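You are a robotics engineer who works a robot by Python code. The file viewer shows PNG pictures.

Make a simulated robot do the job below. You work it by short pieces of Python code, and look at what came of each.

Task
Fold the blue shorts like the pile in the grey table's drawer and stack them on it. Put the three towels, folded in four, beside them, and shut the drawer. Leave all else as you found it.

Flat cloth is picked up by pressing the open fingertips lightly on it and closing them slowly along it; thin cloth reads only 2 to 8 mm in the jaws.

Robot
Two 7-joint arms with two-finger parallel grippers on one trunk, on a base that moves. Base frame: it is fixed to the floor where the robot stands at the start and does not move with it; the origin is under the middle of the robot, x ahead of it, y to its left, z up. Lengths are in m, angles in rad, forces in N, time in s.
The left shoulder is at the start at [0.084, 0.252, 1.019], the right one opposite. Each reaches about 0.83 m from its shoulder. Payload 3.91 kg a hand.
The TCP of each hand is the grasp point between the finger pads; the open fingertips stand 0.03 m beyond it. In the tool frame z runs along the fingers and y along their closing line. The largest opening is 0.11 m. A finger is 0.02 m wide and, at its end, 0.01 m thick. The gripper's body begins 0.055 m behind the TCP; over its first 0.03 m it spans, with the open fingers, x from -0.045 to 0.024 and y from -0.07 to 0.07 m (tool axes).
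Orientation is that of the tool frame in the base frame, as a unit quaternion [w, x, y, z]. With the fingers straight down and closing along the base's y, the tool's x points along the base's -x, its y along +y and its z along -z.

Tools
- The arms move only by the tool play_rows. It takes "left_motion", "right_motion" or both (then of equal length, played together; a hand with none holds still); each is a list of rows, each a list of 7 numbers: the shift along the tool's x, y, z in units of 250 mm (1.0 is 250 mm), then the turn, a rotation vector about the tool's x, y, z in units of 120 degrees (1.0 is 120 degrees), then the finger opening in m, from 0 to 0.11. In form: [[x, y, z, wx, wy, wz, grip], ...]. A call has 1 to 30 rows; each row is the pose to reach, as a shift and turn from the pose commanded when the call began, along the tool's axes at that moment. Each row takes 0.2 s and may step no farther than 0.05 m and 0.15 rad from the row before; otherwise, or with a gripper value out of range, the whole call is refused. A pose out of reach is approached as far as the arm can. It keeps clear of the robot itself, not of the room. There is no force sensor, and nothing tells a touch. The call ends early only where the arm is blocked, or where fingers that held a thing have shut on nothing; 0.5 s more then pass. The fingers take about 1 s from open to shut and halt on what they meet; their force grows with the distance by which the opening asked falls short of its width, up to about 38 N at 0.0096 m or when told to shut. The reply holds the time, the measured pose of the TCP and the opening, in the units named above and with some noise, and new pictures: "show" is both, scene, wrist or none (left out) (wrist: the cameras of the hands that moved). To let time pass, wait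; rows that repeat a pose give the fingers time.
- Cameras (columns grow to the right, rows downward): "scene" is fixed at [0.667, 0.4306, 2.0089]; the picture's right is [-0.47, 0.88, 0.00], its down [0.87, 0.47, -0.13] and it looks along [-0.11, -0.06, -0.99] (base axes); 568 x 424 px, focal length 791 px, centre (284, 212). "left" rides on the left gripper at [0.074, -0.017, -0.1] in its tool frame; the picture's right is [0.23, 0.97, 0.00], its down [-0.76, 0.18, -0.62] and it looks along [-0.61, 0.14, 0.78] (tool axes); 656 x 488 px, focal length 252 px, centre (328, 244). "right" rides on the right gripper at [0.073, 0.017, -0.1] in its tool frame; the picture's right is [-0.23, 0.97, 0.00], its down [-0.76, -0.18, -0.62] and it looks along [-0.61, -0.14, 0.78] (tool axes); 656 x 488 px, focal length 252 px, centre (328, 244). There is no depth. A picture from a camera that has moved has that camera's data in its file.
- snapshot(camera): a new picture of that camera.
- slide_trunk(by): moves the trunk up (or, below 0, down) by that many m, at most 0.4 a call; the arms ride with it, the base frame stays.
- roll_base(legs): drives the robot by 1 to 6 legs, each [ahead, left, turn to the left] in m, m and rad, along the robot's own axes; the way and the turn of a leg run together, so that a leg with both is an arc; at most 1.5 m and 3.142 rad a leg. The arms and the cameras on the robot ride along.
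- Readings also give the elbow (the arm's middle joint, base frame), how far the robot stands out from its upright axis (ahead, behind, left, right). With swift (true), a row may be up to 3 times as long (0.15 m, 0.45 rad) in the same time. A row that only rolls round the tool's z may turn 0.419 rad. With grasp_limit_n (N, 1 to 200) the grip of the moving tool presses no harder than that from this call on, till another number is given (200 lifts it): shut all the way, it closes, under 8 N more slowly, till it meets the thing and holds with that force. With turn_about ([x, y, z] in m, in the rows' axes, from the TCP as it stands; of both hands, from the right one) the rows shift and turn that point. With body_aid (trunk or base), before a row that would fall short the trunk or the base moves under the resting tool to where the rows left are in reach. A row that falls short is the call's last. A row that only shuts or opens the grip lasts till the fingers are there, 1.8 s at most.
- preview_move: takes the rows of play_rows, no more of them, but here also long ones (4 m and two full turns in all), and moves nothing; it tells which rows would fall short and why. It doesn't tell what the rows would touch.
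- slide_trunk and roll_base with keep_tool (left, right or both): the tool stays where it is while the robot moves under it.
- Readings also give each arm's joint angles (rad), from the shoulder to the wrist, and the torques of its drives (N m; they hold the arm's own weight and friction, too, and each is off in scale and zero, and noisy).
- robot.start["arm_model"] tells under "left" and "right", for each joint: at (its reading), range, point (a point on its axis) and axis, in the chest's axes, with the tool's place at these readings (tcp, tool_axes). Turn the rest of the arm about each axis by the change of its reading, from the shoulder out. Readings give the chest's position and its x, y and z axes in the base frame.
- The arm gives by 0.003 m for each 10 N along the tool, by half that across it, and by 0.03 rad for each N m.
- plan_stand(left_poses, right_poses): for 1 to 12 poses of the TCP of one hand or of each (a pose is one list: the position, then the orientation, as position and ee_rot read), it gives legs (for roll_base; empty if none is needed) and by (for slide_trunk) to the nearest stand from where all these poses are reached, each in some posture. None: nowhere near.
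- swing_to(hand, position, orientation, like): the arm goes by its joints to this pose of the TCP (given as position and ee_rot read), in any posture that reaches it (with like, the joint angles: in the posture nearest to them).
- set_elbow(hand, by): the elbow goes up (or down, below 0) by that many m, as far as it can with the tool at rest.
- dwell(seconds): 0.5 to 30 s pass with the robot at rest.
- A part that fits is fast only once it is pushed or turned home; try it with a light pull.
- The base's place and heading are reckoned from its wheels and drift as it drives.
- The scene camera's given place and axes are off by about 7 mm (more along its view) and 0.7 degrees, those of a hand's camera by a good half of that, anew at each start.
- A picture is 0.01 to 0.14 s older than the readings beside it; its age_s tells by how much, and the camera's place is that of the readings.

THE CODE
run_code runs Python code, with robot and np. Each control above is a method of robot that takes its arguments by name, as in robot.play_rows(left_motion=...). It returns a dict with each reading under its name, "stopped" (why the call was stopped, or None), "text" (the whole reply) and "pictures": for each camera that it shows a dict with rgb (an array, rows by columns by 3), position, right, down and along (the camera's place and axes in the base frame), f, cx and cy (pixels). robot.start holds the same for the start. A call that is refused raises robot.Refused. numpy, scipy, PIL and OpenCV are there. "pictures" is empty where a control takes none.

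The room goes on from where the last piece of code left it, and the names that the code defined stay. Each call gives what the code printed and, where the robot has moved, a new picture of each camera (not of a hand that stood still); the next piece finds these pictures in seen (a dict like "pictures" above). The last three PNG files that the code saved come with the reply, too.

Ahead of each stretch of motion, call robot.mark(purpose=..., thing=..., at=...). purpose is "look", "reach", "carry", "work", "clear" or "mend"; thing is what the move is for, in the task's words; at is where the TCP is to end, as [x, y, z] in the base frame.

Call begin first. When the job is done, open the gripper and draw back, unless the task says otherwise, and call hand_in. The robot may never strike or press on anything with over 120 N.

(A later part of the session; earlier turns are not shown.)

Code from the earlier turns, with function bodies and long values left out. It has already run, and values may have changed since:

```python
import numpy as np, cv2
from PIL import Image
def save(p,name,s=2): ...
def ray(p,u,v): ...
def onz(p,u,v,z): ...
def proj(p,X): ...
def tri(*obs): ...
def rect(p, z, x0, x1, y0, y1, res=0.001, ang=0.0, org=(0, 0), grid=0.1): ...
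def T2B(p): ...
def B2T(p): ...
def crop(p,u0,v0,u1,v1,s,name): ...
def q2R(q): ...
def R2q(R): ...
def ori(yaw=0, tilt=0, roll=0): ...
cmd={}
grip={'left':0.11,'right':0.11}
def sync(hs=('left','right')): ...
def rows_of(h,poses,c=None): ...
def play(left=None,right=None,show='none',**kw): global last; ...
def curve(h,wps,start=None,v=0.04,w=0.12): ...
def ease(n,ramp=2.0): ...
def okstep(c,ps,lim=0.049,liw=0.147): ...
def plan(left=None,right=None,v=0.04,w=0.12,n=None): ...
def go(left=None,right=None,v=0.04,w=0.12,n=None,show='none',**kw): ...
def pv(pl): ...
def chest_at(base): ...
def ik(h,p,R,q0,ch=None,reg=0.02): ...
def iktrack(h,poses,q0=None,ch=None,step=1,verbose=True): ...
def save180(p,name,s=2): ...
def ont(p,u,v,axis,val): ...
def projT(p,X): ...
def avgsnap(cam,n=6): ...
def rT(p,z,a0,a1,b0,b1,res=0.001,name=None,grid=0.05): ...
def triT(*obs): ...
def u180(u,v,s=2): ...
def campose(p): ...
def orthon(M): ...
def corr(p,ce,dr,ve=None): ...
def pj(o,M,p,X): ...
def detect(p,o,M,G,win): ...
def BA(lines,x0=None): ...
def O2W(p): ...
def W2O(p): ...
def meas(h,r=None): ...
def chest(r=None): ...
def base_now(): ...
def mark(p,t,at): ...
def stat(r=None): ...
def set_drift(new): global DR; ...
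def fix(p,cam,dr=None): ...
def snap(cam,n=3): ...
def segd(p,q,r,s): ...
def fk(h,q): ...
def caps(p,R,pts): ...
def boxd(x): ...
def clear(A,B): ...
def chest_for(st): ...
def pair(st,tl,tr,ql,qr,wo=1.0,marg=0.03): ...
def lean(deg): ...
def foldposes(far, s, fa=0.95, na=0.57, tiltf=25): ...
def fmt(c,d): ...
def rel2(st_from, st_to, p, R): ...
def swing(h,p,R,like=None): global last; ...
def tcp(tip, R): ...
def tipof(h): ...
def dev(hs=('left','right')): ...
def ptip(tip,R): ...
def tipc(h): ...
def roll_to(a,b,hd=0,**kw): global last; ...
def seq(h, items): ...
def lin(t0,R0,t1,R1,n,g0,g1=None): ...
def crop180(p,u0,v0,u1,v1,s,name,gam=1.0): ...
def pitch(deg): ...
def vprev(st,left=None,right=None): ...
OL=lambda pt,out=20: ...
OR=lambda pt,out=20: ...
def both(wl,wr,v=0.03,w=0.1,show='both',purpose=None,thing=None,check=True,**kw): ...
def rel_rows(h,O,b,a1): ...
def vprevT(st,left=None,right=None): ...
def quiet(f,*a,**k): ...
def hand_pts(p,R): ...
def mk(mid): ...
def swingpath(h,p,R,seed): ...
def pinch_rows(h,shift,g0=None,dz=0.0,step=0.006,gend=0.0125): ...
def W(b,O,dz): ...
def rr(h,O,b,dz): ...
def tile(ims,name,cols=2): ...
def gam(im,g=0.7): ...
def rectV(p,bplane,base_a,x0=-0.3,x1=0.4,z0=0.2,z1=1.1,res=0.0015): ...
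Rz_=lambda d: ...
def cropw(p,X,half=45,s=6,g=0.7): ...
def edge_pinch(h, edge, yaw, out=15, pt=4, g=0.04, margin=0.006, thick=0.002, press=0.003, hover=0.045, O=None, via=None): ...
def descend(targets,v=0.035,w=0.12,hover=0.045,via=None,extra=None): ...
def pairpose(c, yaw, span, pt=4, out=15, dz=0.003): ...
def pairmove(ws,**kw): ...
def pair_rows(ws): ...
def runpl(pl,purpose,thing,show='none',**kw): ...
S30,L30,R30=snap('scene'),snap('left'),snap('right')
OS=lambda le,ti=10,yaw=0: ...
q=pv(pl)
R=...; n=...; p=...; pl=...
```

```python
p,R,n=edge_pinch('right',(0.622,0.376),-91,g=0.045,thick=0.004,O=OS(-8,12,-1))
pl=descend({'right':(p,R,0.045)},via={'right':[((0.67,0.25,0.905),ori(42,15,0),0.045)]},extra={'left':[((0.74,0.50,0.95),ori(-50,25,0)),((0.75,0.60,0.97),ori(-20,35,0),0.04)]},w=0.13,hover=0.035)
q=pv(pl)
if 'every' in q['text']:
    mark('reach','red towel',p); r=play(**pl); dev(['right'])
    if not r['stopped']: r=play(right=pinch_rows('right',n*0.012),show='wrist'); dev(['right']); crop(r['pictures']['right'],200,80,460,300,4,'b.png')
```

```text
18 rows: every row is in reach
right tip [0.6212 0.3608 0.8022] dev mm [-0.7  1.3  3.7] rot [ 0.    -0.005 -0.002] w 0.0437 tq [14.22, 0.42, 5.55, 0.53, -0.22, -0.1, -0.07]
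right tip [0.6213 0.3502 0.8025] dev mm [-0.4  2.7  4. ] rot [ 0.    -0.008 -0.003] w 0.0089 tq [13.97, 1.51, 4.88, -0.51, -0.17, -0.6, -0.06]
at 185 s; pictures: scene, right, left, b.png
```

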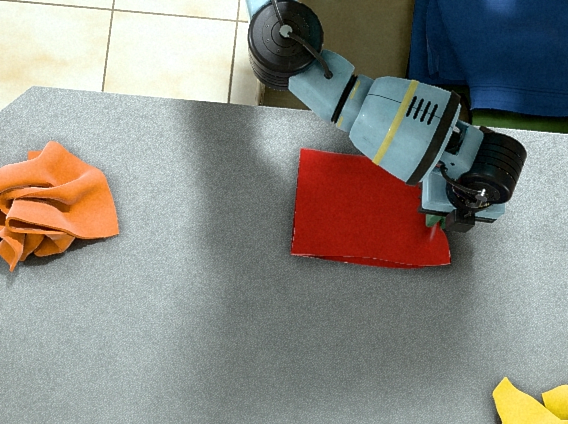

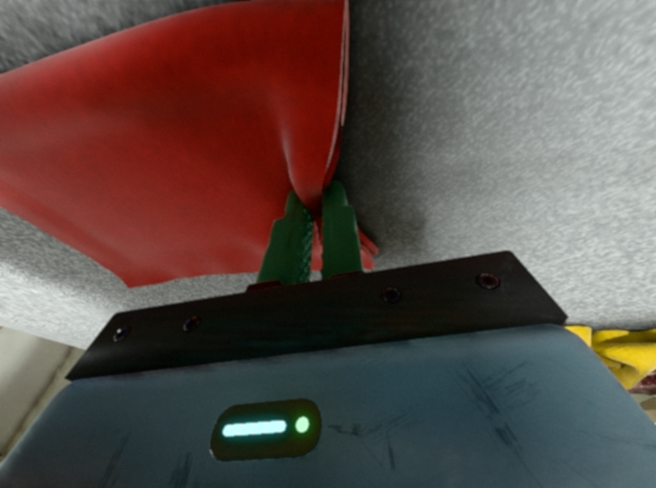

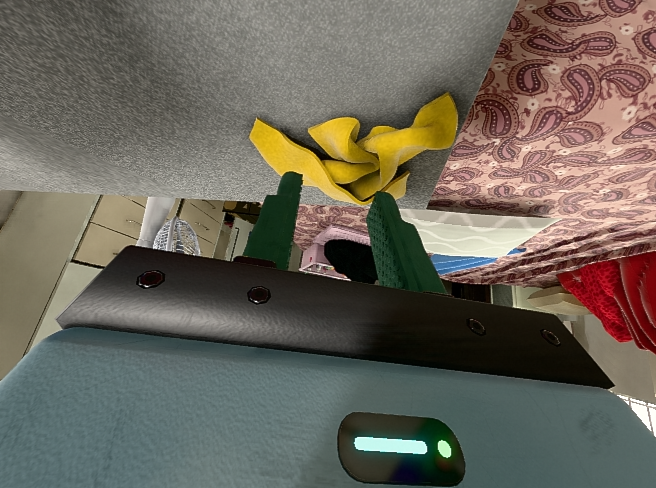

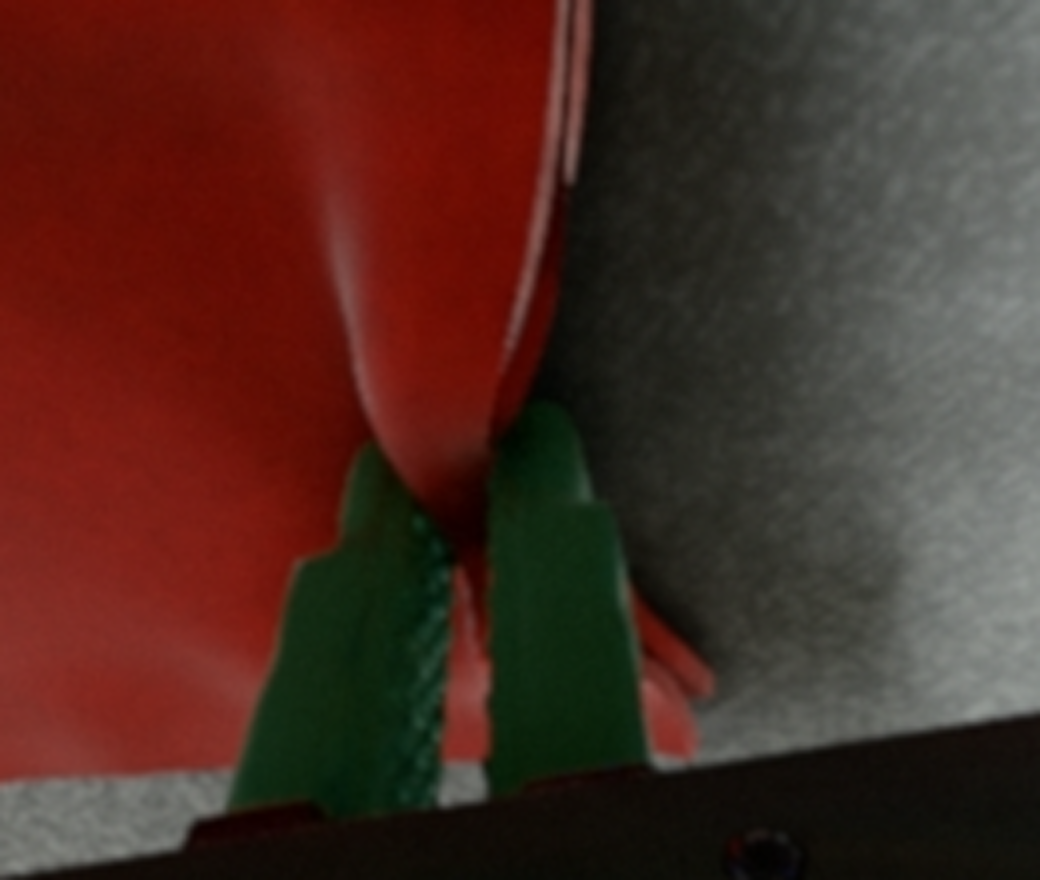

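```python
r=both(None,[((0.622,0.33,0.845),OS(-2,12,-1)),((0.622,0.255,0.892),OS(14,12,-1))],v=0.022,purpose='work',thing='red towel'); dev(['right'])
S31=snap('scene'); rT(S31,0.805,0.42,0.85,0.03,0.50,0.0005,'a.png',grid=0.02)
```

```text
9 rows: every row is in reach
right tip [0.6216 0.2563 0.8916] dev mm [-0.5  1.4  1.2] rot [-0.004 -0.003  0.   ] w 0.0074 tq [18.3, 0.44, 8.39, -0.14, -0.17, 0.23, -0.07]
at 187 s; pictures: scene, right, a.png
```

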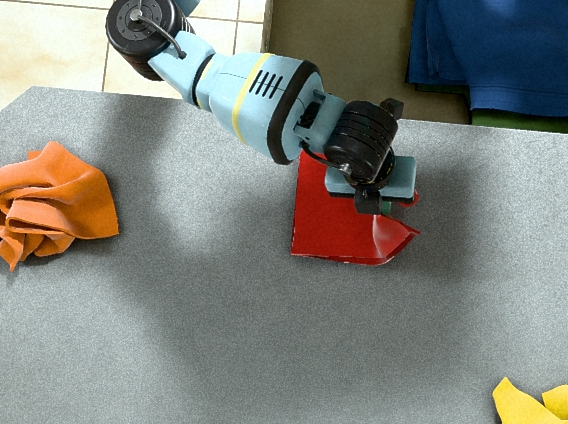

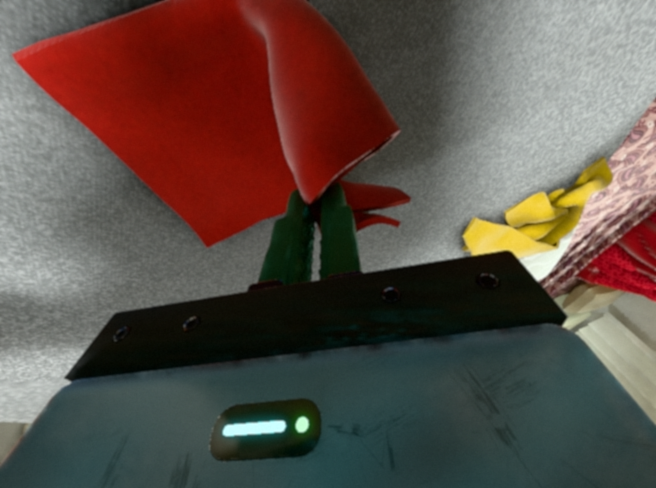

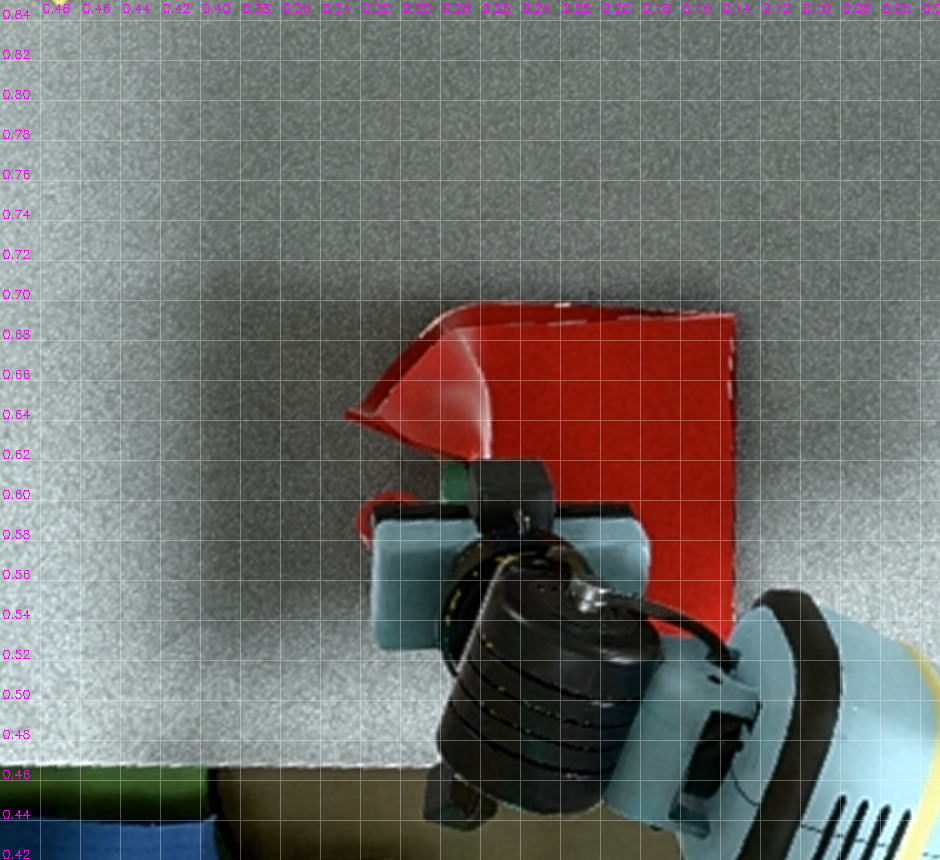

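```python
r=both(None,[((0.622,0.21,0.868),OS(36,10,-1)),((0.622,0.178,0.832),OS(48,8,-1))],v=0.022,w=0.12,purpose='work',thing='red towel'); dev(['right'])
S31=snap('scene'); rT(S31,0.81,0.42,0.85,0.03,0.50,0.0005,'a.png',grid=0.02)
```

```text
8 rows: every row is in reach
right tip [0.622  0.1786 0.8325] dev mm [0.  0.6 1.2] rot [ 0.002 -0.003  0.004] w 0.007 tq [15.76, 2.34, 9.06, 1.55, 0.22, 0.67, -0.14]
at 189 s; pictures: scene, right, a.png
```

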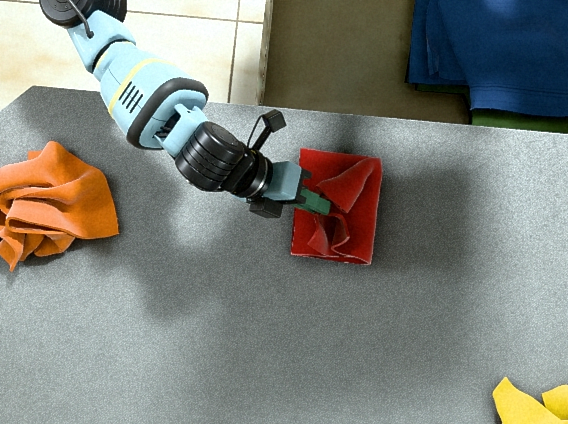

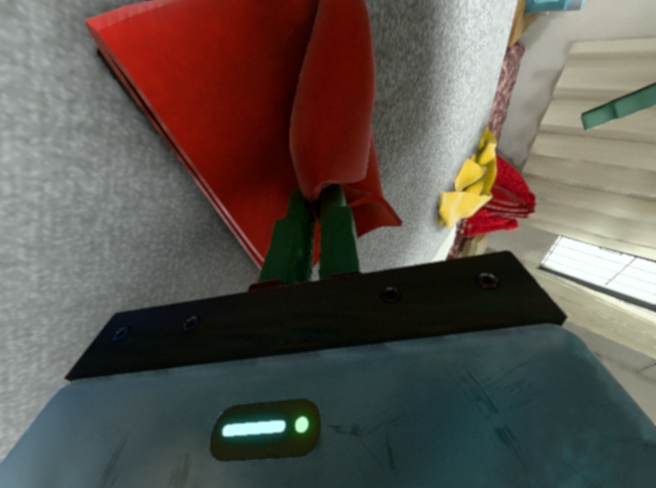

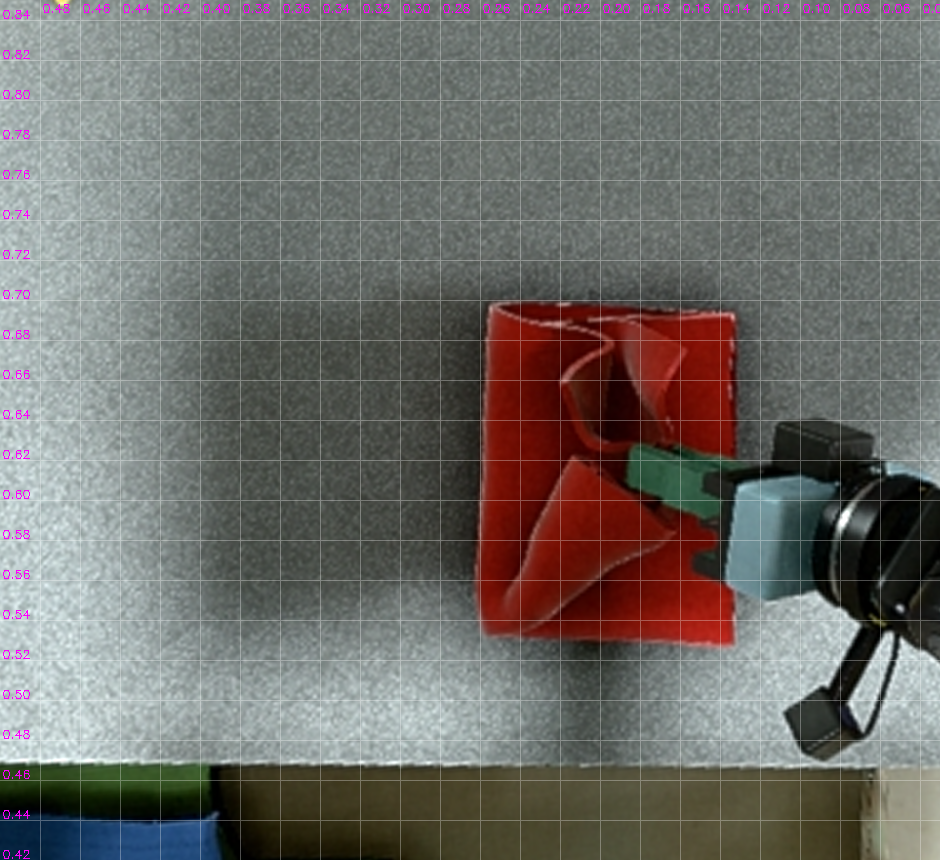

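```python
t0=tipc('right'); R0=cmd['right'][1]
rows=lin(t0,R0,(0.622,0.174,0.828),OS(44,8,-1),1,0)+lin((0.622,0.174,0.828),OS(44,8,-1),(0.622,0.172,0.828),OS(40,8,-1),2,0.02)+lin((0.622,0.172,0.828),OS(40,8,-1),(0.622,0.115,0.822),OS(12,8,-1),5,0.02)+lin((0.622,0.115,0.822),OS(12,8,-1),(0.62,0.10,0.88),OS(10,8,-1),3,0.02)
r=runpl(dict(right=seq('right',rows)),'clear','red towel')
S32,R32=snap('scene'),snap('right'); rT(S32,0.812,0.48,0.76,0.05,0.35,0.0004,'a.png',grid=0.02)
```

```text
11 rows: every row is in reach
at 192 s; pictures: scene, right, a.png
```

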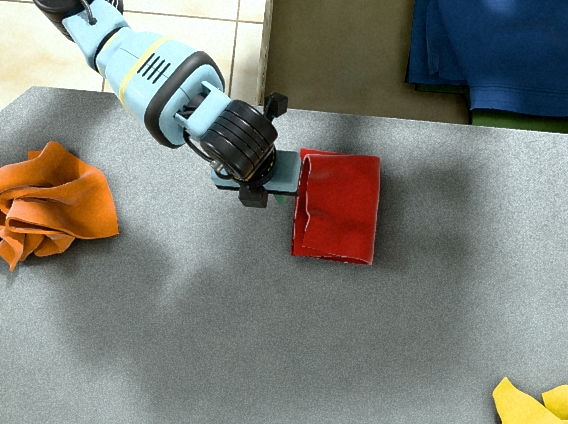

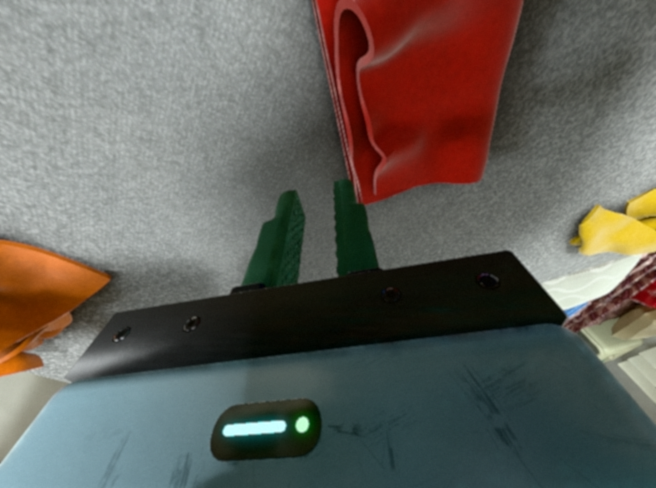

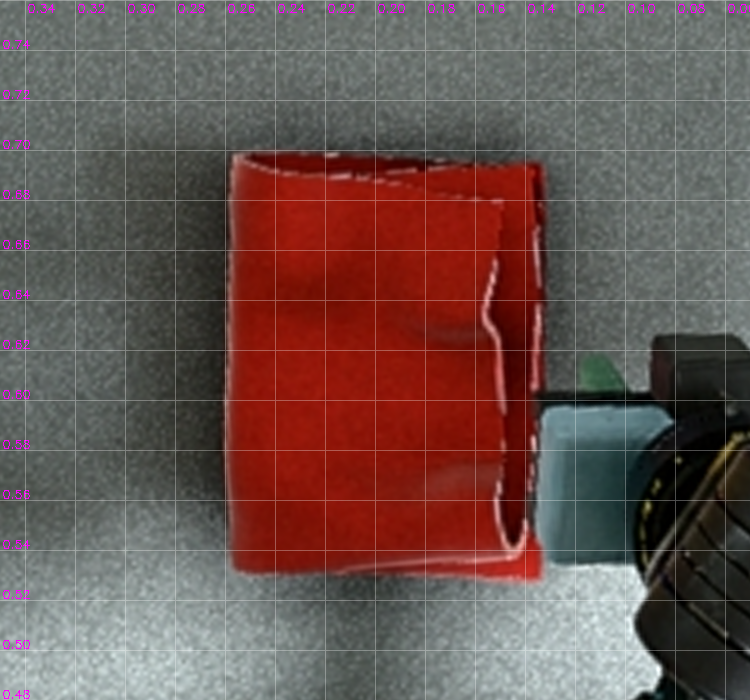

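```python
p,R,n=edge_pinch('right',(0.613,0.258),-90,g=0.052,margin=0.008,thick=0.0065,O=OS(-11,3,0))
pl=descend({'right':(p,R,0.052)},via={'right':[((0.616,0.19,0.905),OS(-4,5,0),0.052)]},hover=0.04)
q=pv(pl)
if 'every' in q['text']:
    mark('reach','red towel',p); r=play(**pl); dev(['right'])
    if not r['stopped']: r=play(right=pinch_rows('right',n*0.012,gend=0.018),show='wrist'); dev(['right']); crop(r['pictures']['right'],150,0,500,300,3,'b.png')
```

```text
10 rows: every row is in reach
right tip [0.6124 0.2412 0.8045] dev mm [-0.8  1.2  3.5] rot [ 0.001 -0.003  0.004] w 0.0525 tq [16.42, -0.22, 6.29, -0.28, -0.04, -0.09, -0.15]
right tip [0.6118 0.2303 0.8077] dev mm [-1.3  2.2  6.8] rot [ 0.003 -0.004  0.004] w 0.0115 tq [13.27, 1.58, 4.56, -0.78, -0.65, 0.07, -0.14]
at 196 s; pictures: scene, right, b.png
```

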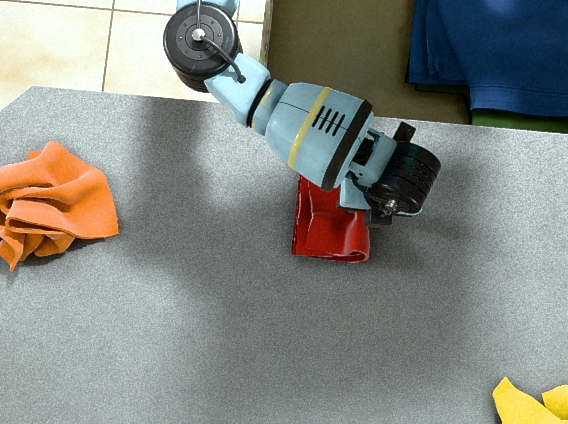

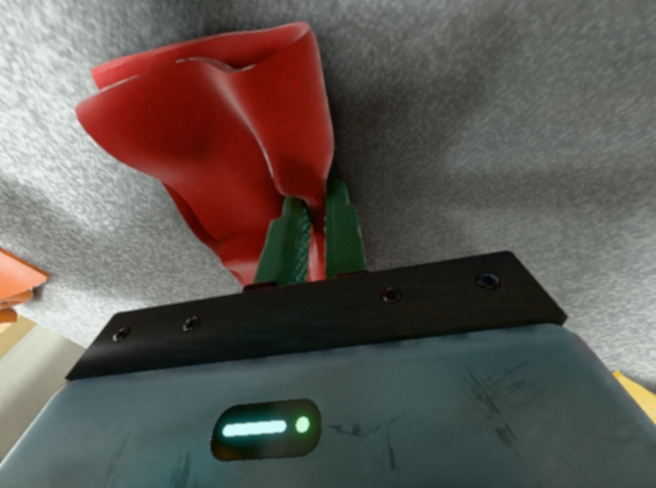

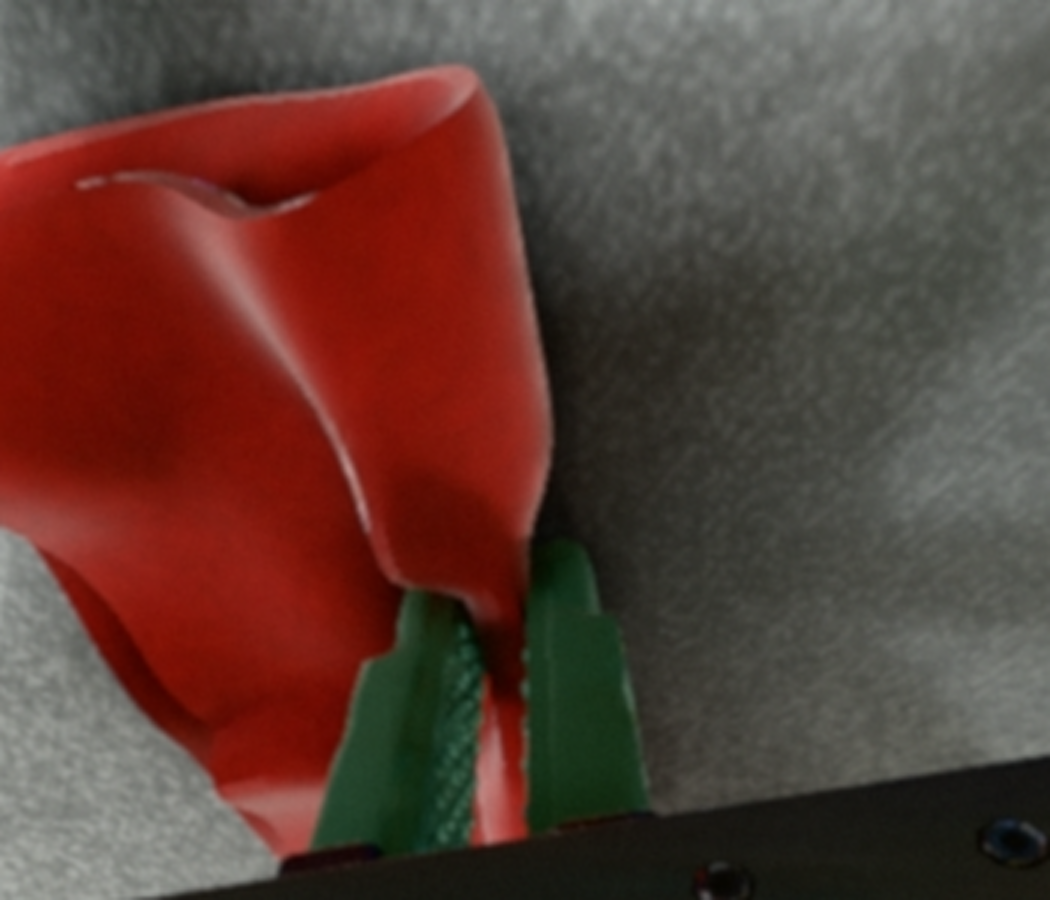

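```python
r=both(None,[((0.605,0.215,0.87),OS(-11,3)),((0.54,0.18,0.92),OS(-6,0)),((0.42,0.15,0.905),OS(-4,-4)),((0.362,0.135,0.83),OS(-4,-4)),((0.355,0.135,0.775),OS(-6,-2))],v=0.032,purpose='carry',thing='red towel'); dev(['right']); stat()
S33=snap('scene'); rT(S33,0.70,0.2,0.5,0.0,0.4,0.0005,'a.png',grid=0.02)
```

```text
16 rows: every row is in reach
right tip [0.3548 0.1361 0.7747] dev mm [-0.3  1.2 -0. ] rot [-0.001 -0.002 -0.001] w 0.0096 tq [12.0, 0.86, 7.3, 0.37, -0.01, -0.21, -0.18]
t 199.8 stopped: None
  left [0.7499 0.6006 0.9701] cmd [0.75 0.6  0.97] z [ 0.54 -0.2  -0.82] w 0.04 q [2.272, 0.834, -1.4, 1.271, 1.51, -1.211, 0.091] elb [0.37 0.74 1.05]
  right [0.3558 0.1393 0.8048] cmd [0.356  0.1381 0.8048] z [-0.03 -0.11 -0.99] w 0.0096 q [2.215, 0.548, -1.714, 2.414, 1.566, -1.555, 1.869] elb [ 0.42 -0.14  1.03]
  base [0.0389 0.2595] 0.4 chest [0.1062 0.2582 1.032 ] out [0.74, 0.32, 0.55, 0.47]
at 201 s; pictures: scene, right, a.png
```

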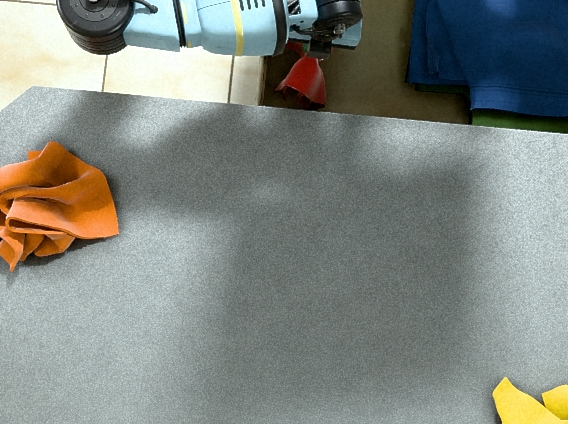

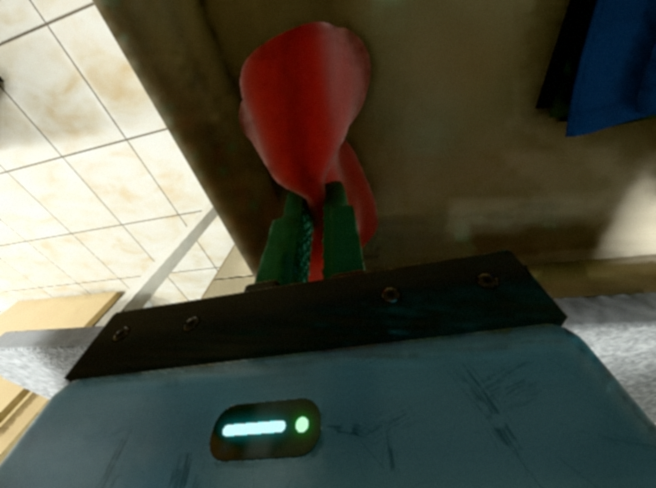

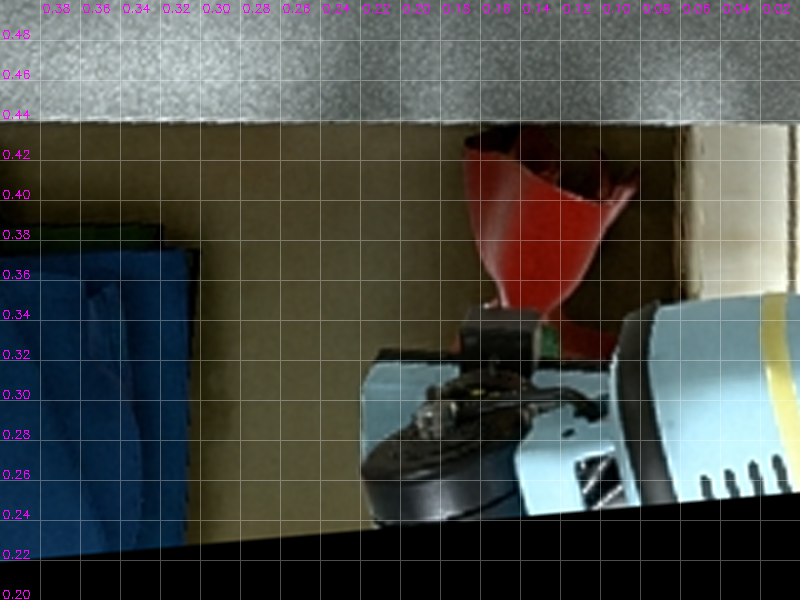

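```python
r=both(None,[((0.355,0.155,0.757),OS(-20,0)),((0.355,0.195,0.722),OS(-24,0)),((0.355,0.228,0.692),OS(-20,0))],v=0.018,purpose='carry',thing='red towel'); dev(['right'])
S33=snap('scene'); tile([gam(rT(S33,0.68,0.2,0.5,0.0,0.4,0.0005,grid=0.02))],'a.png',1); save(gam(r['pictures']['right']['rgb']),'b.png',1.5)
```

```text
10 rows: every row is in reach
right tip [0.3547 0.2285 0.6927] dev mm [-0.4  0.4  0.8] rot [ 0.001 -0.007 -0.001] w 0.0096 tq [12.22, -0.63, 7.32, 1.9, -0.07, -0.26, -0.19]
at 204 s; pictures: scene, right, a.png, b.png
```

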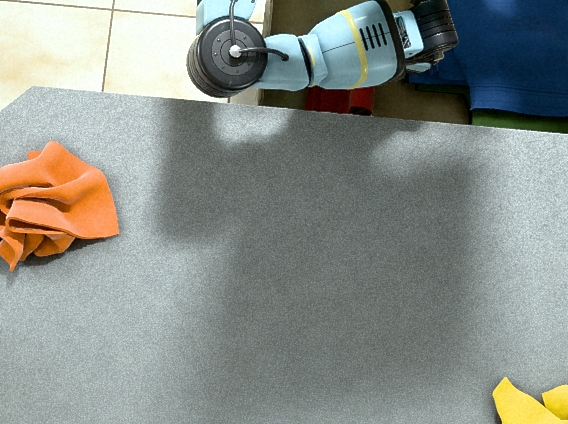

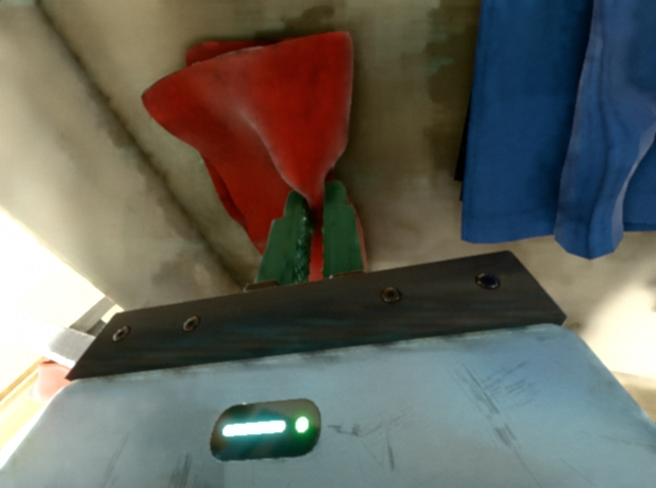

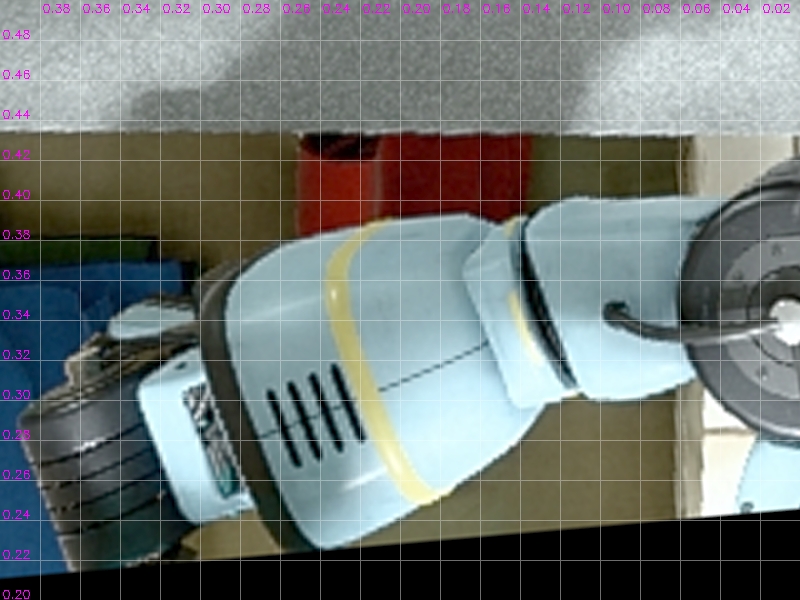

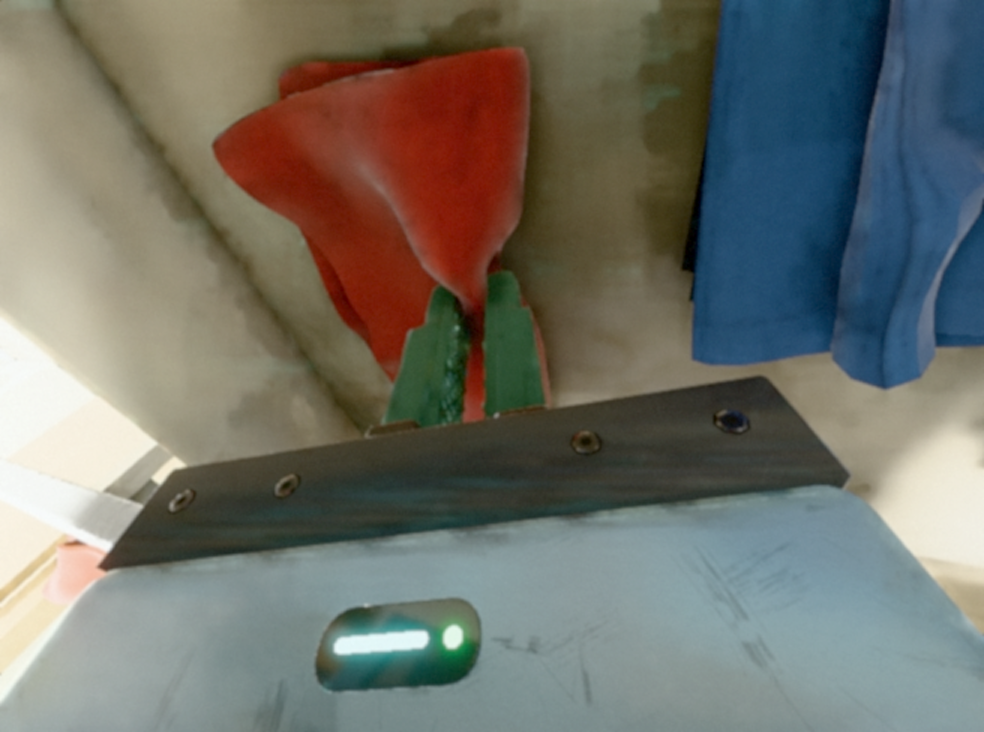

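```python
stat()
import inspect
p=snap('scene',3); save(p['rgb'],'s.png') if False else None
```

```text
t 203.5 stopped: None
  left [0.7498 0.6002 0.9704] cmd [0.75 0.6  0.97] z [ 0.54 -0.2  -0.82] w 0.04 q [2.272, 0.834, -1.4, 1.271, 1.51, -1.211, 0.091] elb [0.37 0.74 1.05]
  right [0.3546 0.2387 0.721 ] cmd [0.355  0.2383 0.7202] z [ 0.01 -0.34 -0.94] w 0.0096 q [2.086, 0.037, -1.887, 2.007, 1.492, -1.641, 2.005] elb [0.45 0.02 0.98]
  base [0.0389 0.2595] 0.4 chest [0.1061 0.2579 1.0318] out [0.74, 0.32, 0.55, 0.32]
at 204 s; pictures: none, as the robot has not moved
```

```python
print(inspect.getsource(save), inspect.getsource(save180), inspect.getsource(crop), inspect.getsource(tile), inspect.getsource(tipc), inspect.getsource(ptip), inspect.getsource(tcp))
pr=snap('right',3); ps=snap('scene',3); pl_=snap('left',3)
Image.fromarray(pr['rgb'].astype(np.uint8)).resize((1312,976)).save('r.png')
Image.fromarray(ps['rgb'].astype(np.uint8)).resize((1136,848)).save('s.png')
Image.fromarray(pl_['rgb'].astype(np.uint8)).resize((1312,976)).save('l.png')
print(tipc('right'))
```

```text
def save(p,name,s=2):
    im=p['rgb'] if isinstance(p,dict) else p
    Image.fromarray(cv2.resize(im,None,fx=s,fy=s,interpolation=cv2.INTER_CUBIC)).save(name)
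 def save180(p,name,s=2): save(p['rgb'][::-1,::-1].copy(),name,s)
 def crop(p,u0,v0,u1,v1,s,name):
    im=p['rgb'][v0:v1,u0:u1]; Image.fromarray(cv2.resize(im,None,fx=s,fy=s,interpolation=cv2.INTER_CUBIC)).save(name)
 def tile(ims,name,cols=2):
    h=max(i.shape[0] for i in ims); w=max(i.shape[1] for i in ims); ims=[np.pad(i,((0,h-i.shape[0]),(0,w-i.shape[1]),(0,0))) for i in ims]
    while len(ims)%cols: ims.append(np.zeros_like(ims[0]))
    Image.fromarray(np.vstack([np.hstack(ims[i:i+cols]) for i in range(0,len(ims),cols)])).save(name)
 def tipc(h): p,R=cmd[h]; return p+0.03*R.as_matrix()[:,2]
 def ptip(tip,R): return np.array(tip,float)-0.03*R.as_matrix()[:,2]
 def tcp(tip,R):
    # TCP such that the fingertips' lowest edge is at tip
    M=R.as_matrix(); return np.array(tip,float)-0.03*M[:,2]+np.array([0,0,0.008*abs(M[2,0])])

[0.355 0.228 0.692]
at 204 s; pictures: r.png, s.png, l.png
```

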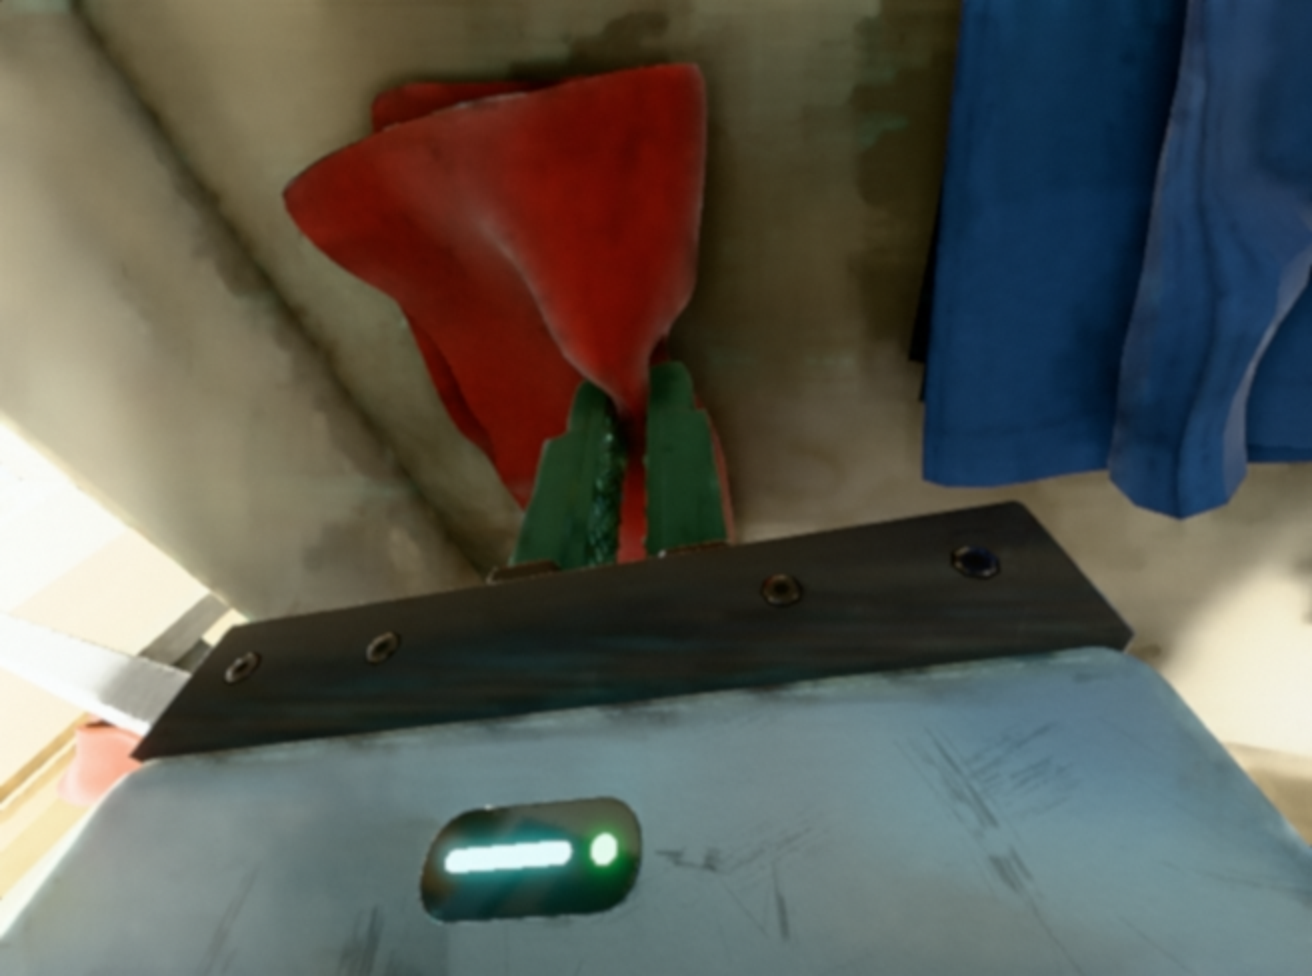

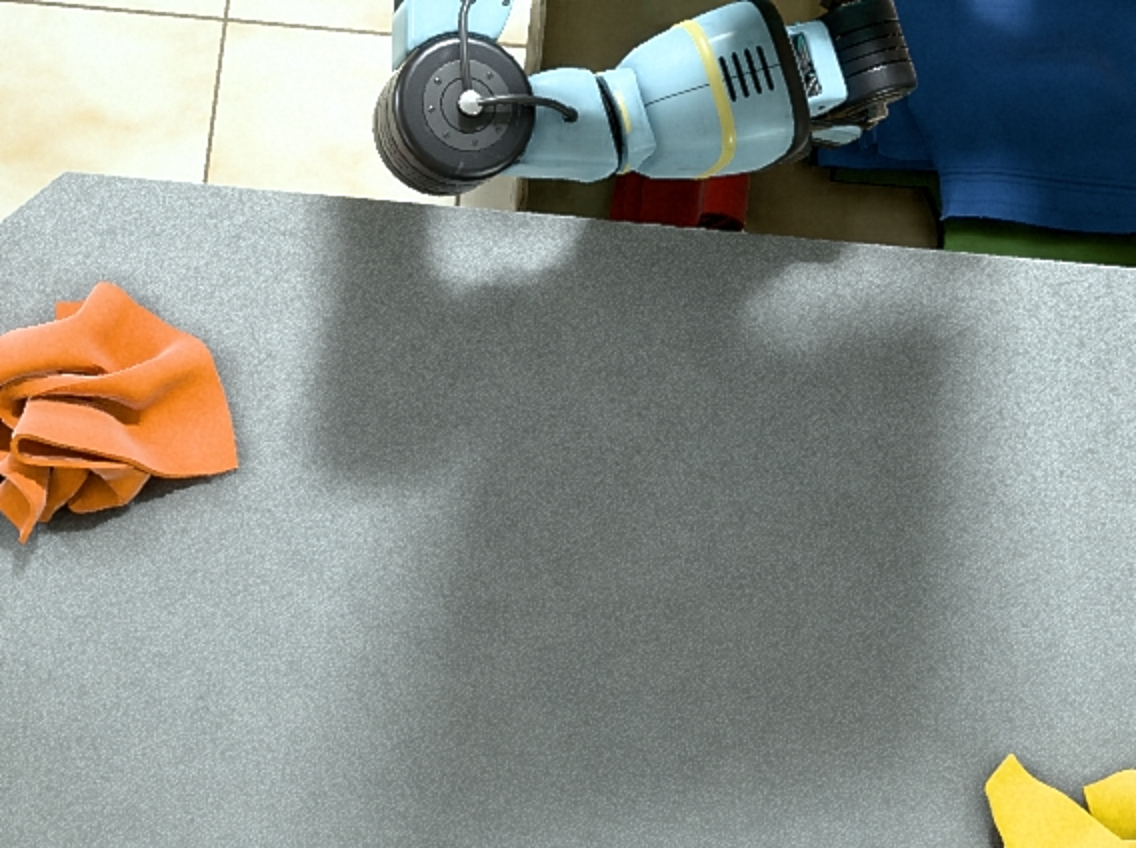

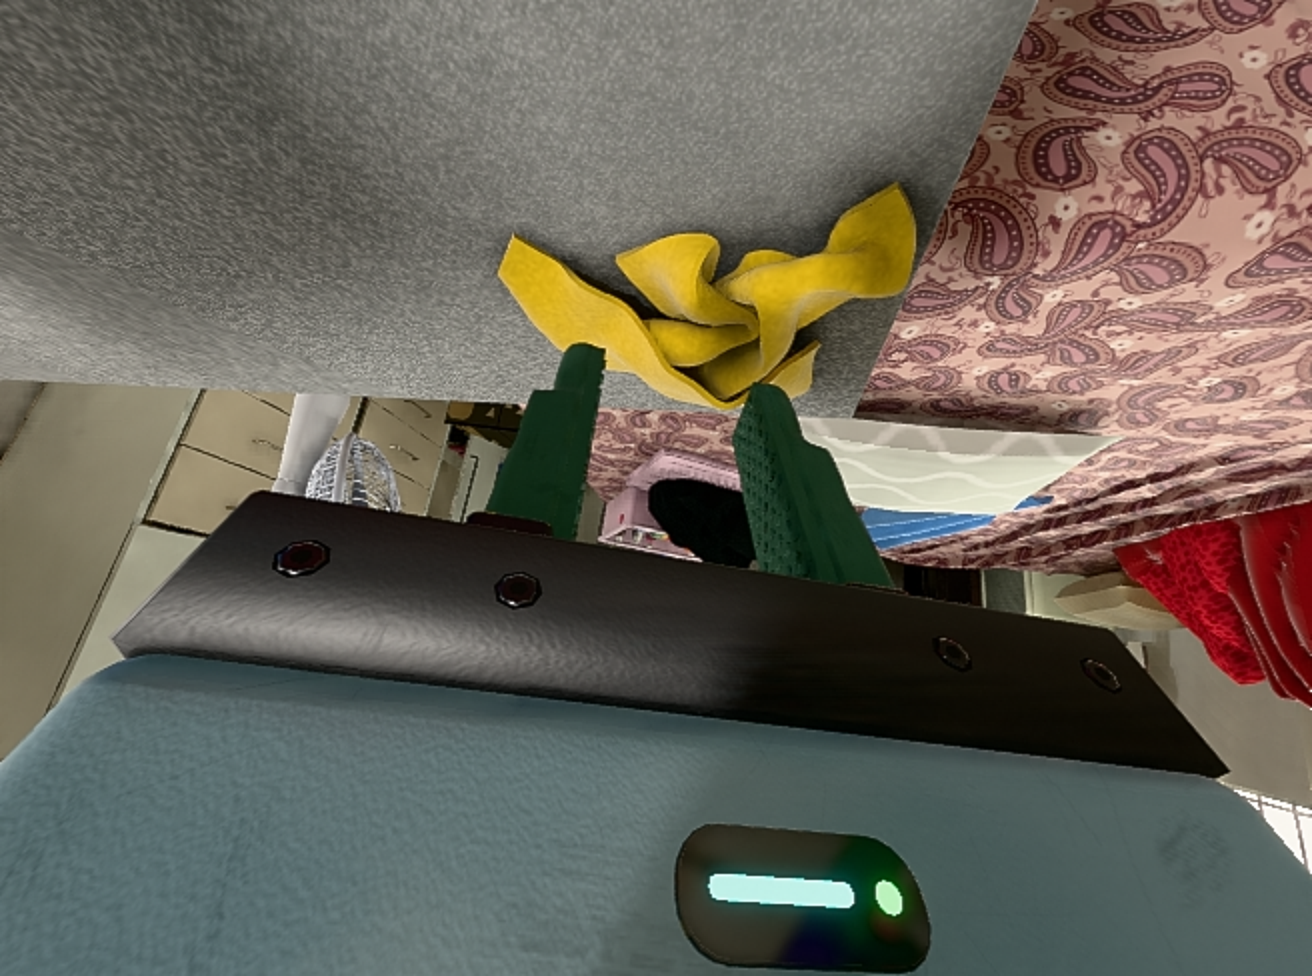

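```python
t0=tipc('right'); R0=cmd['right'][1]
it=[((0.355,0.231,0.686),OS(-20,0),0.0),((0.355,0.232,0.684),OS(-20,0),0.02),((0.355,0.233,0.684),OS(-20,0),0.034),((0.355,0.234,0.686),OS(-20,0),0.04)]
it+=lin((0.355,0.234,0.686),OS(-20,0),(0.355,0.245,0.73),OS(-14,0),3,0.04)
it+=lin((0.355,0.245,0.73),OS(-14,0),(0.365,0.22,0.86),OS(-4,6),5,0.04)
r=runpl({'right':seq('right',it)},'clear','red towel')
stat()
pr=snap('right',3); ps=snap('scene',3)
save180(pr,'r.png'); save(ps,'s.png')
rT(pr,0.675,0.2,0.5,0.05,0.35,0.0005,'rr.png')
```

```text
12 rows: every row is in reach
t 206.6 stopped: None
  left [0.7498 0.6002 0.9707] cmd [0.75 0.6  0.97] z [ 0.54 -0.2  -0.82] w 0.04 q [2.274, 0.834, -1.4, 1.271, 1.511, -1.211, 0.091] elb [0.37 0.74 1.05]
  right [0.3611 0.2222 0.8908] cmd [0.3619 0.2221 0.8898] z [ 0.1  -0.07 -0.99] w 0.04 q [2.344, 0.276, -1.494, 2.283, 1.709, -1.667, 2.012] elb [ 0.45 -0.05  1.08]
  base [0.0389 0.2595] 0.4 chest [0.1063 0.2581 1.0316] out [0.74, 0.32, 0.55, 0.38]
at 207 s; pictures: scene, right, r.png, s.png, rr.png
```

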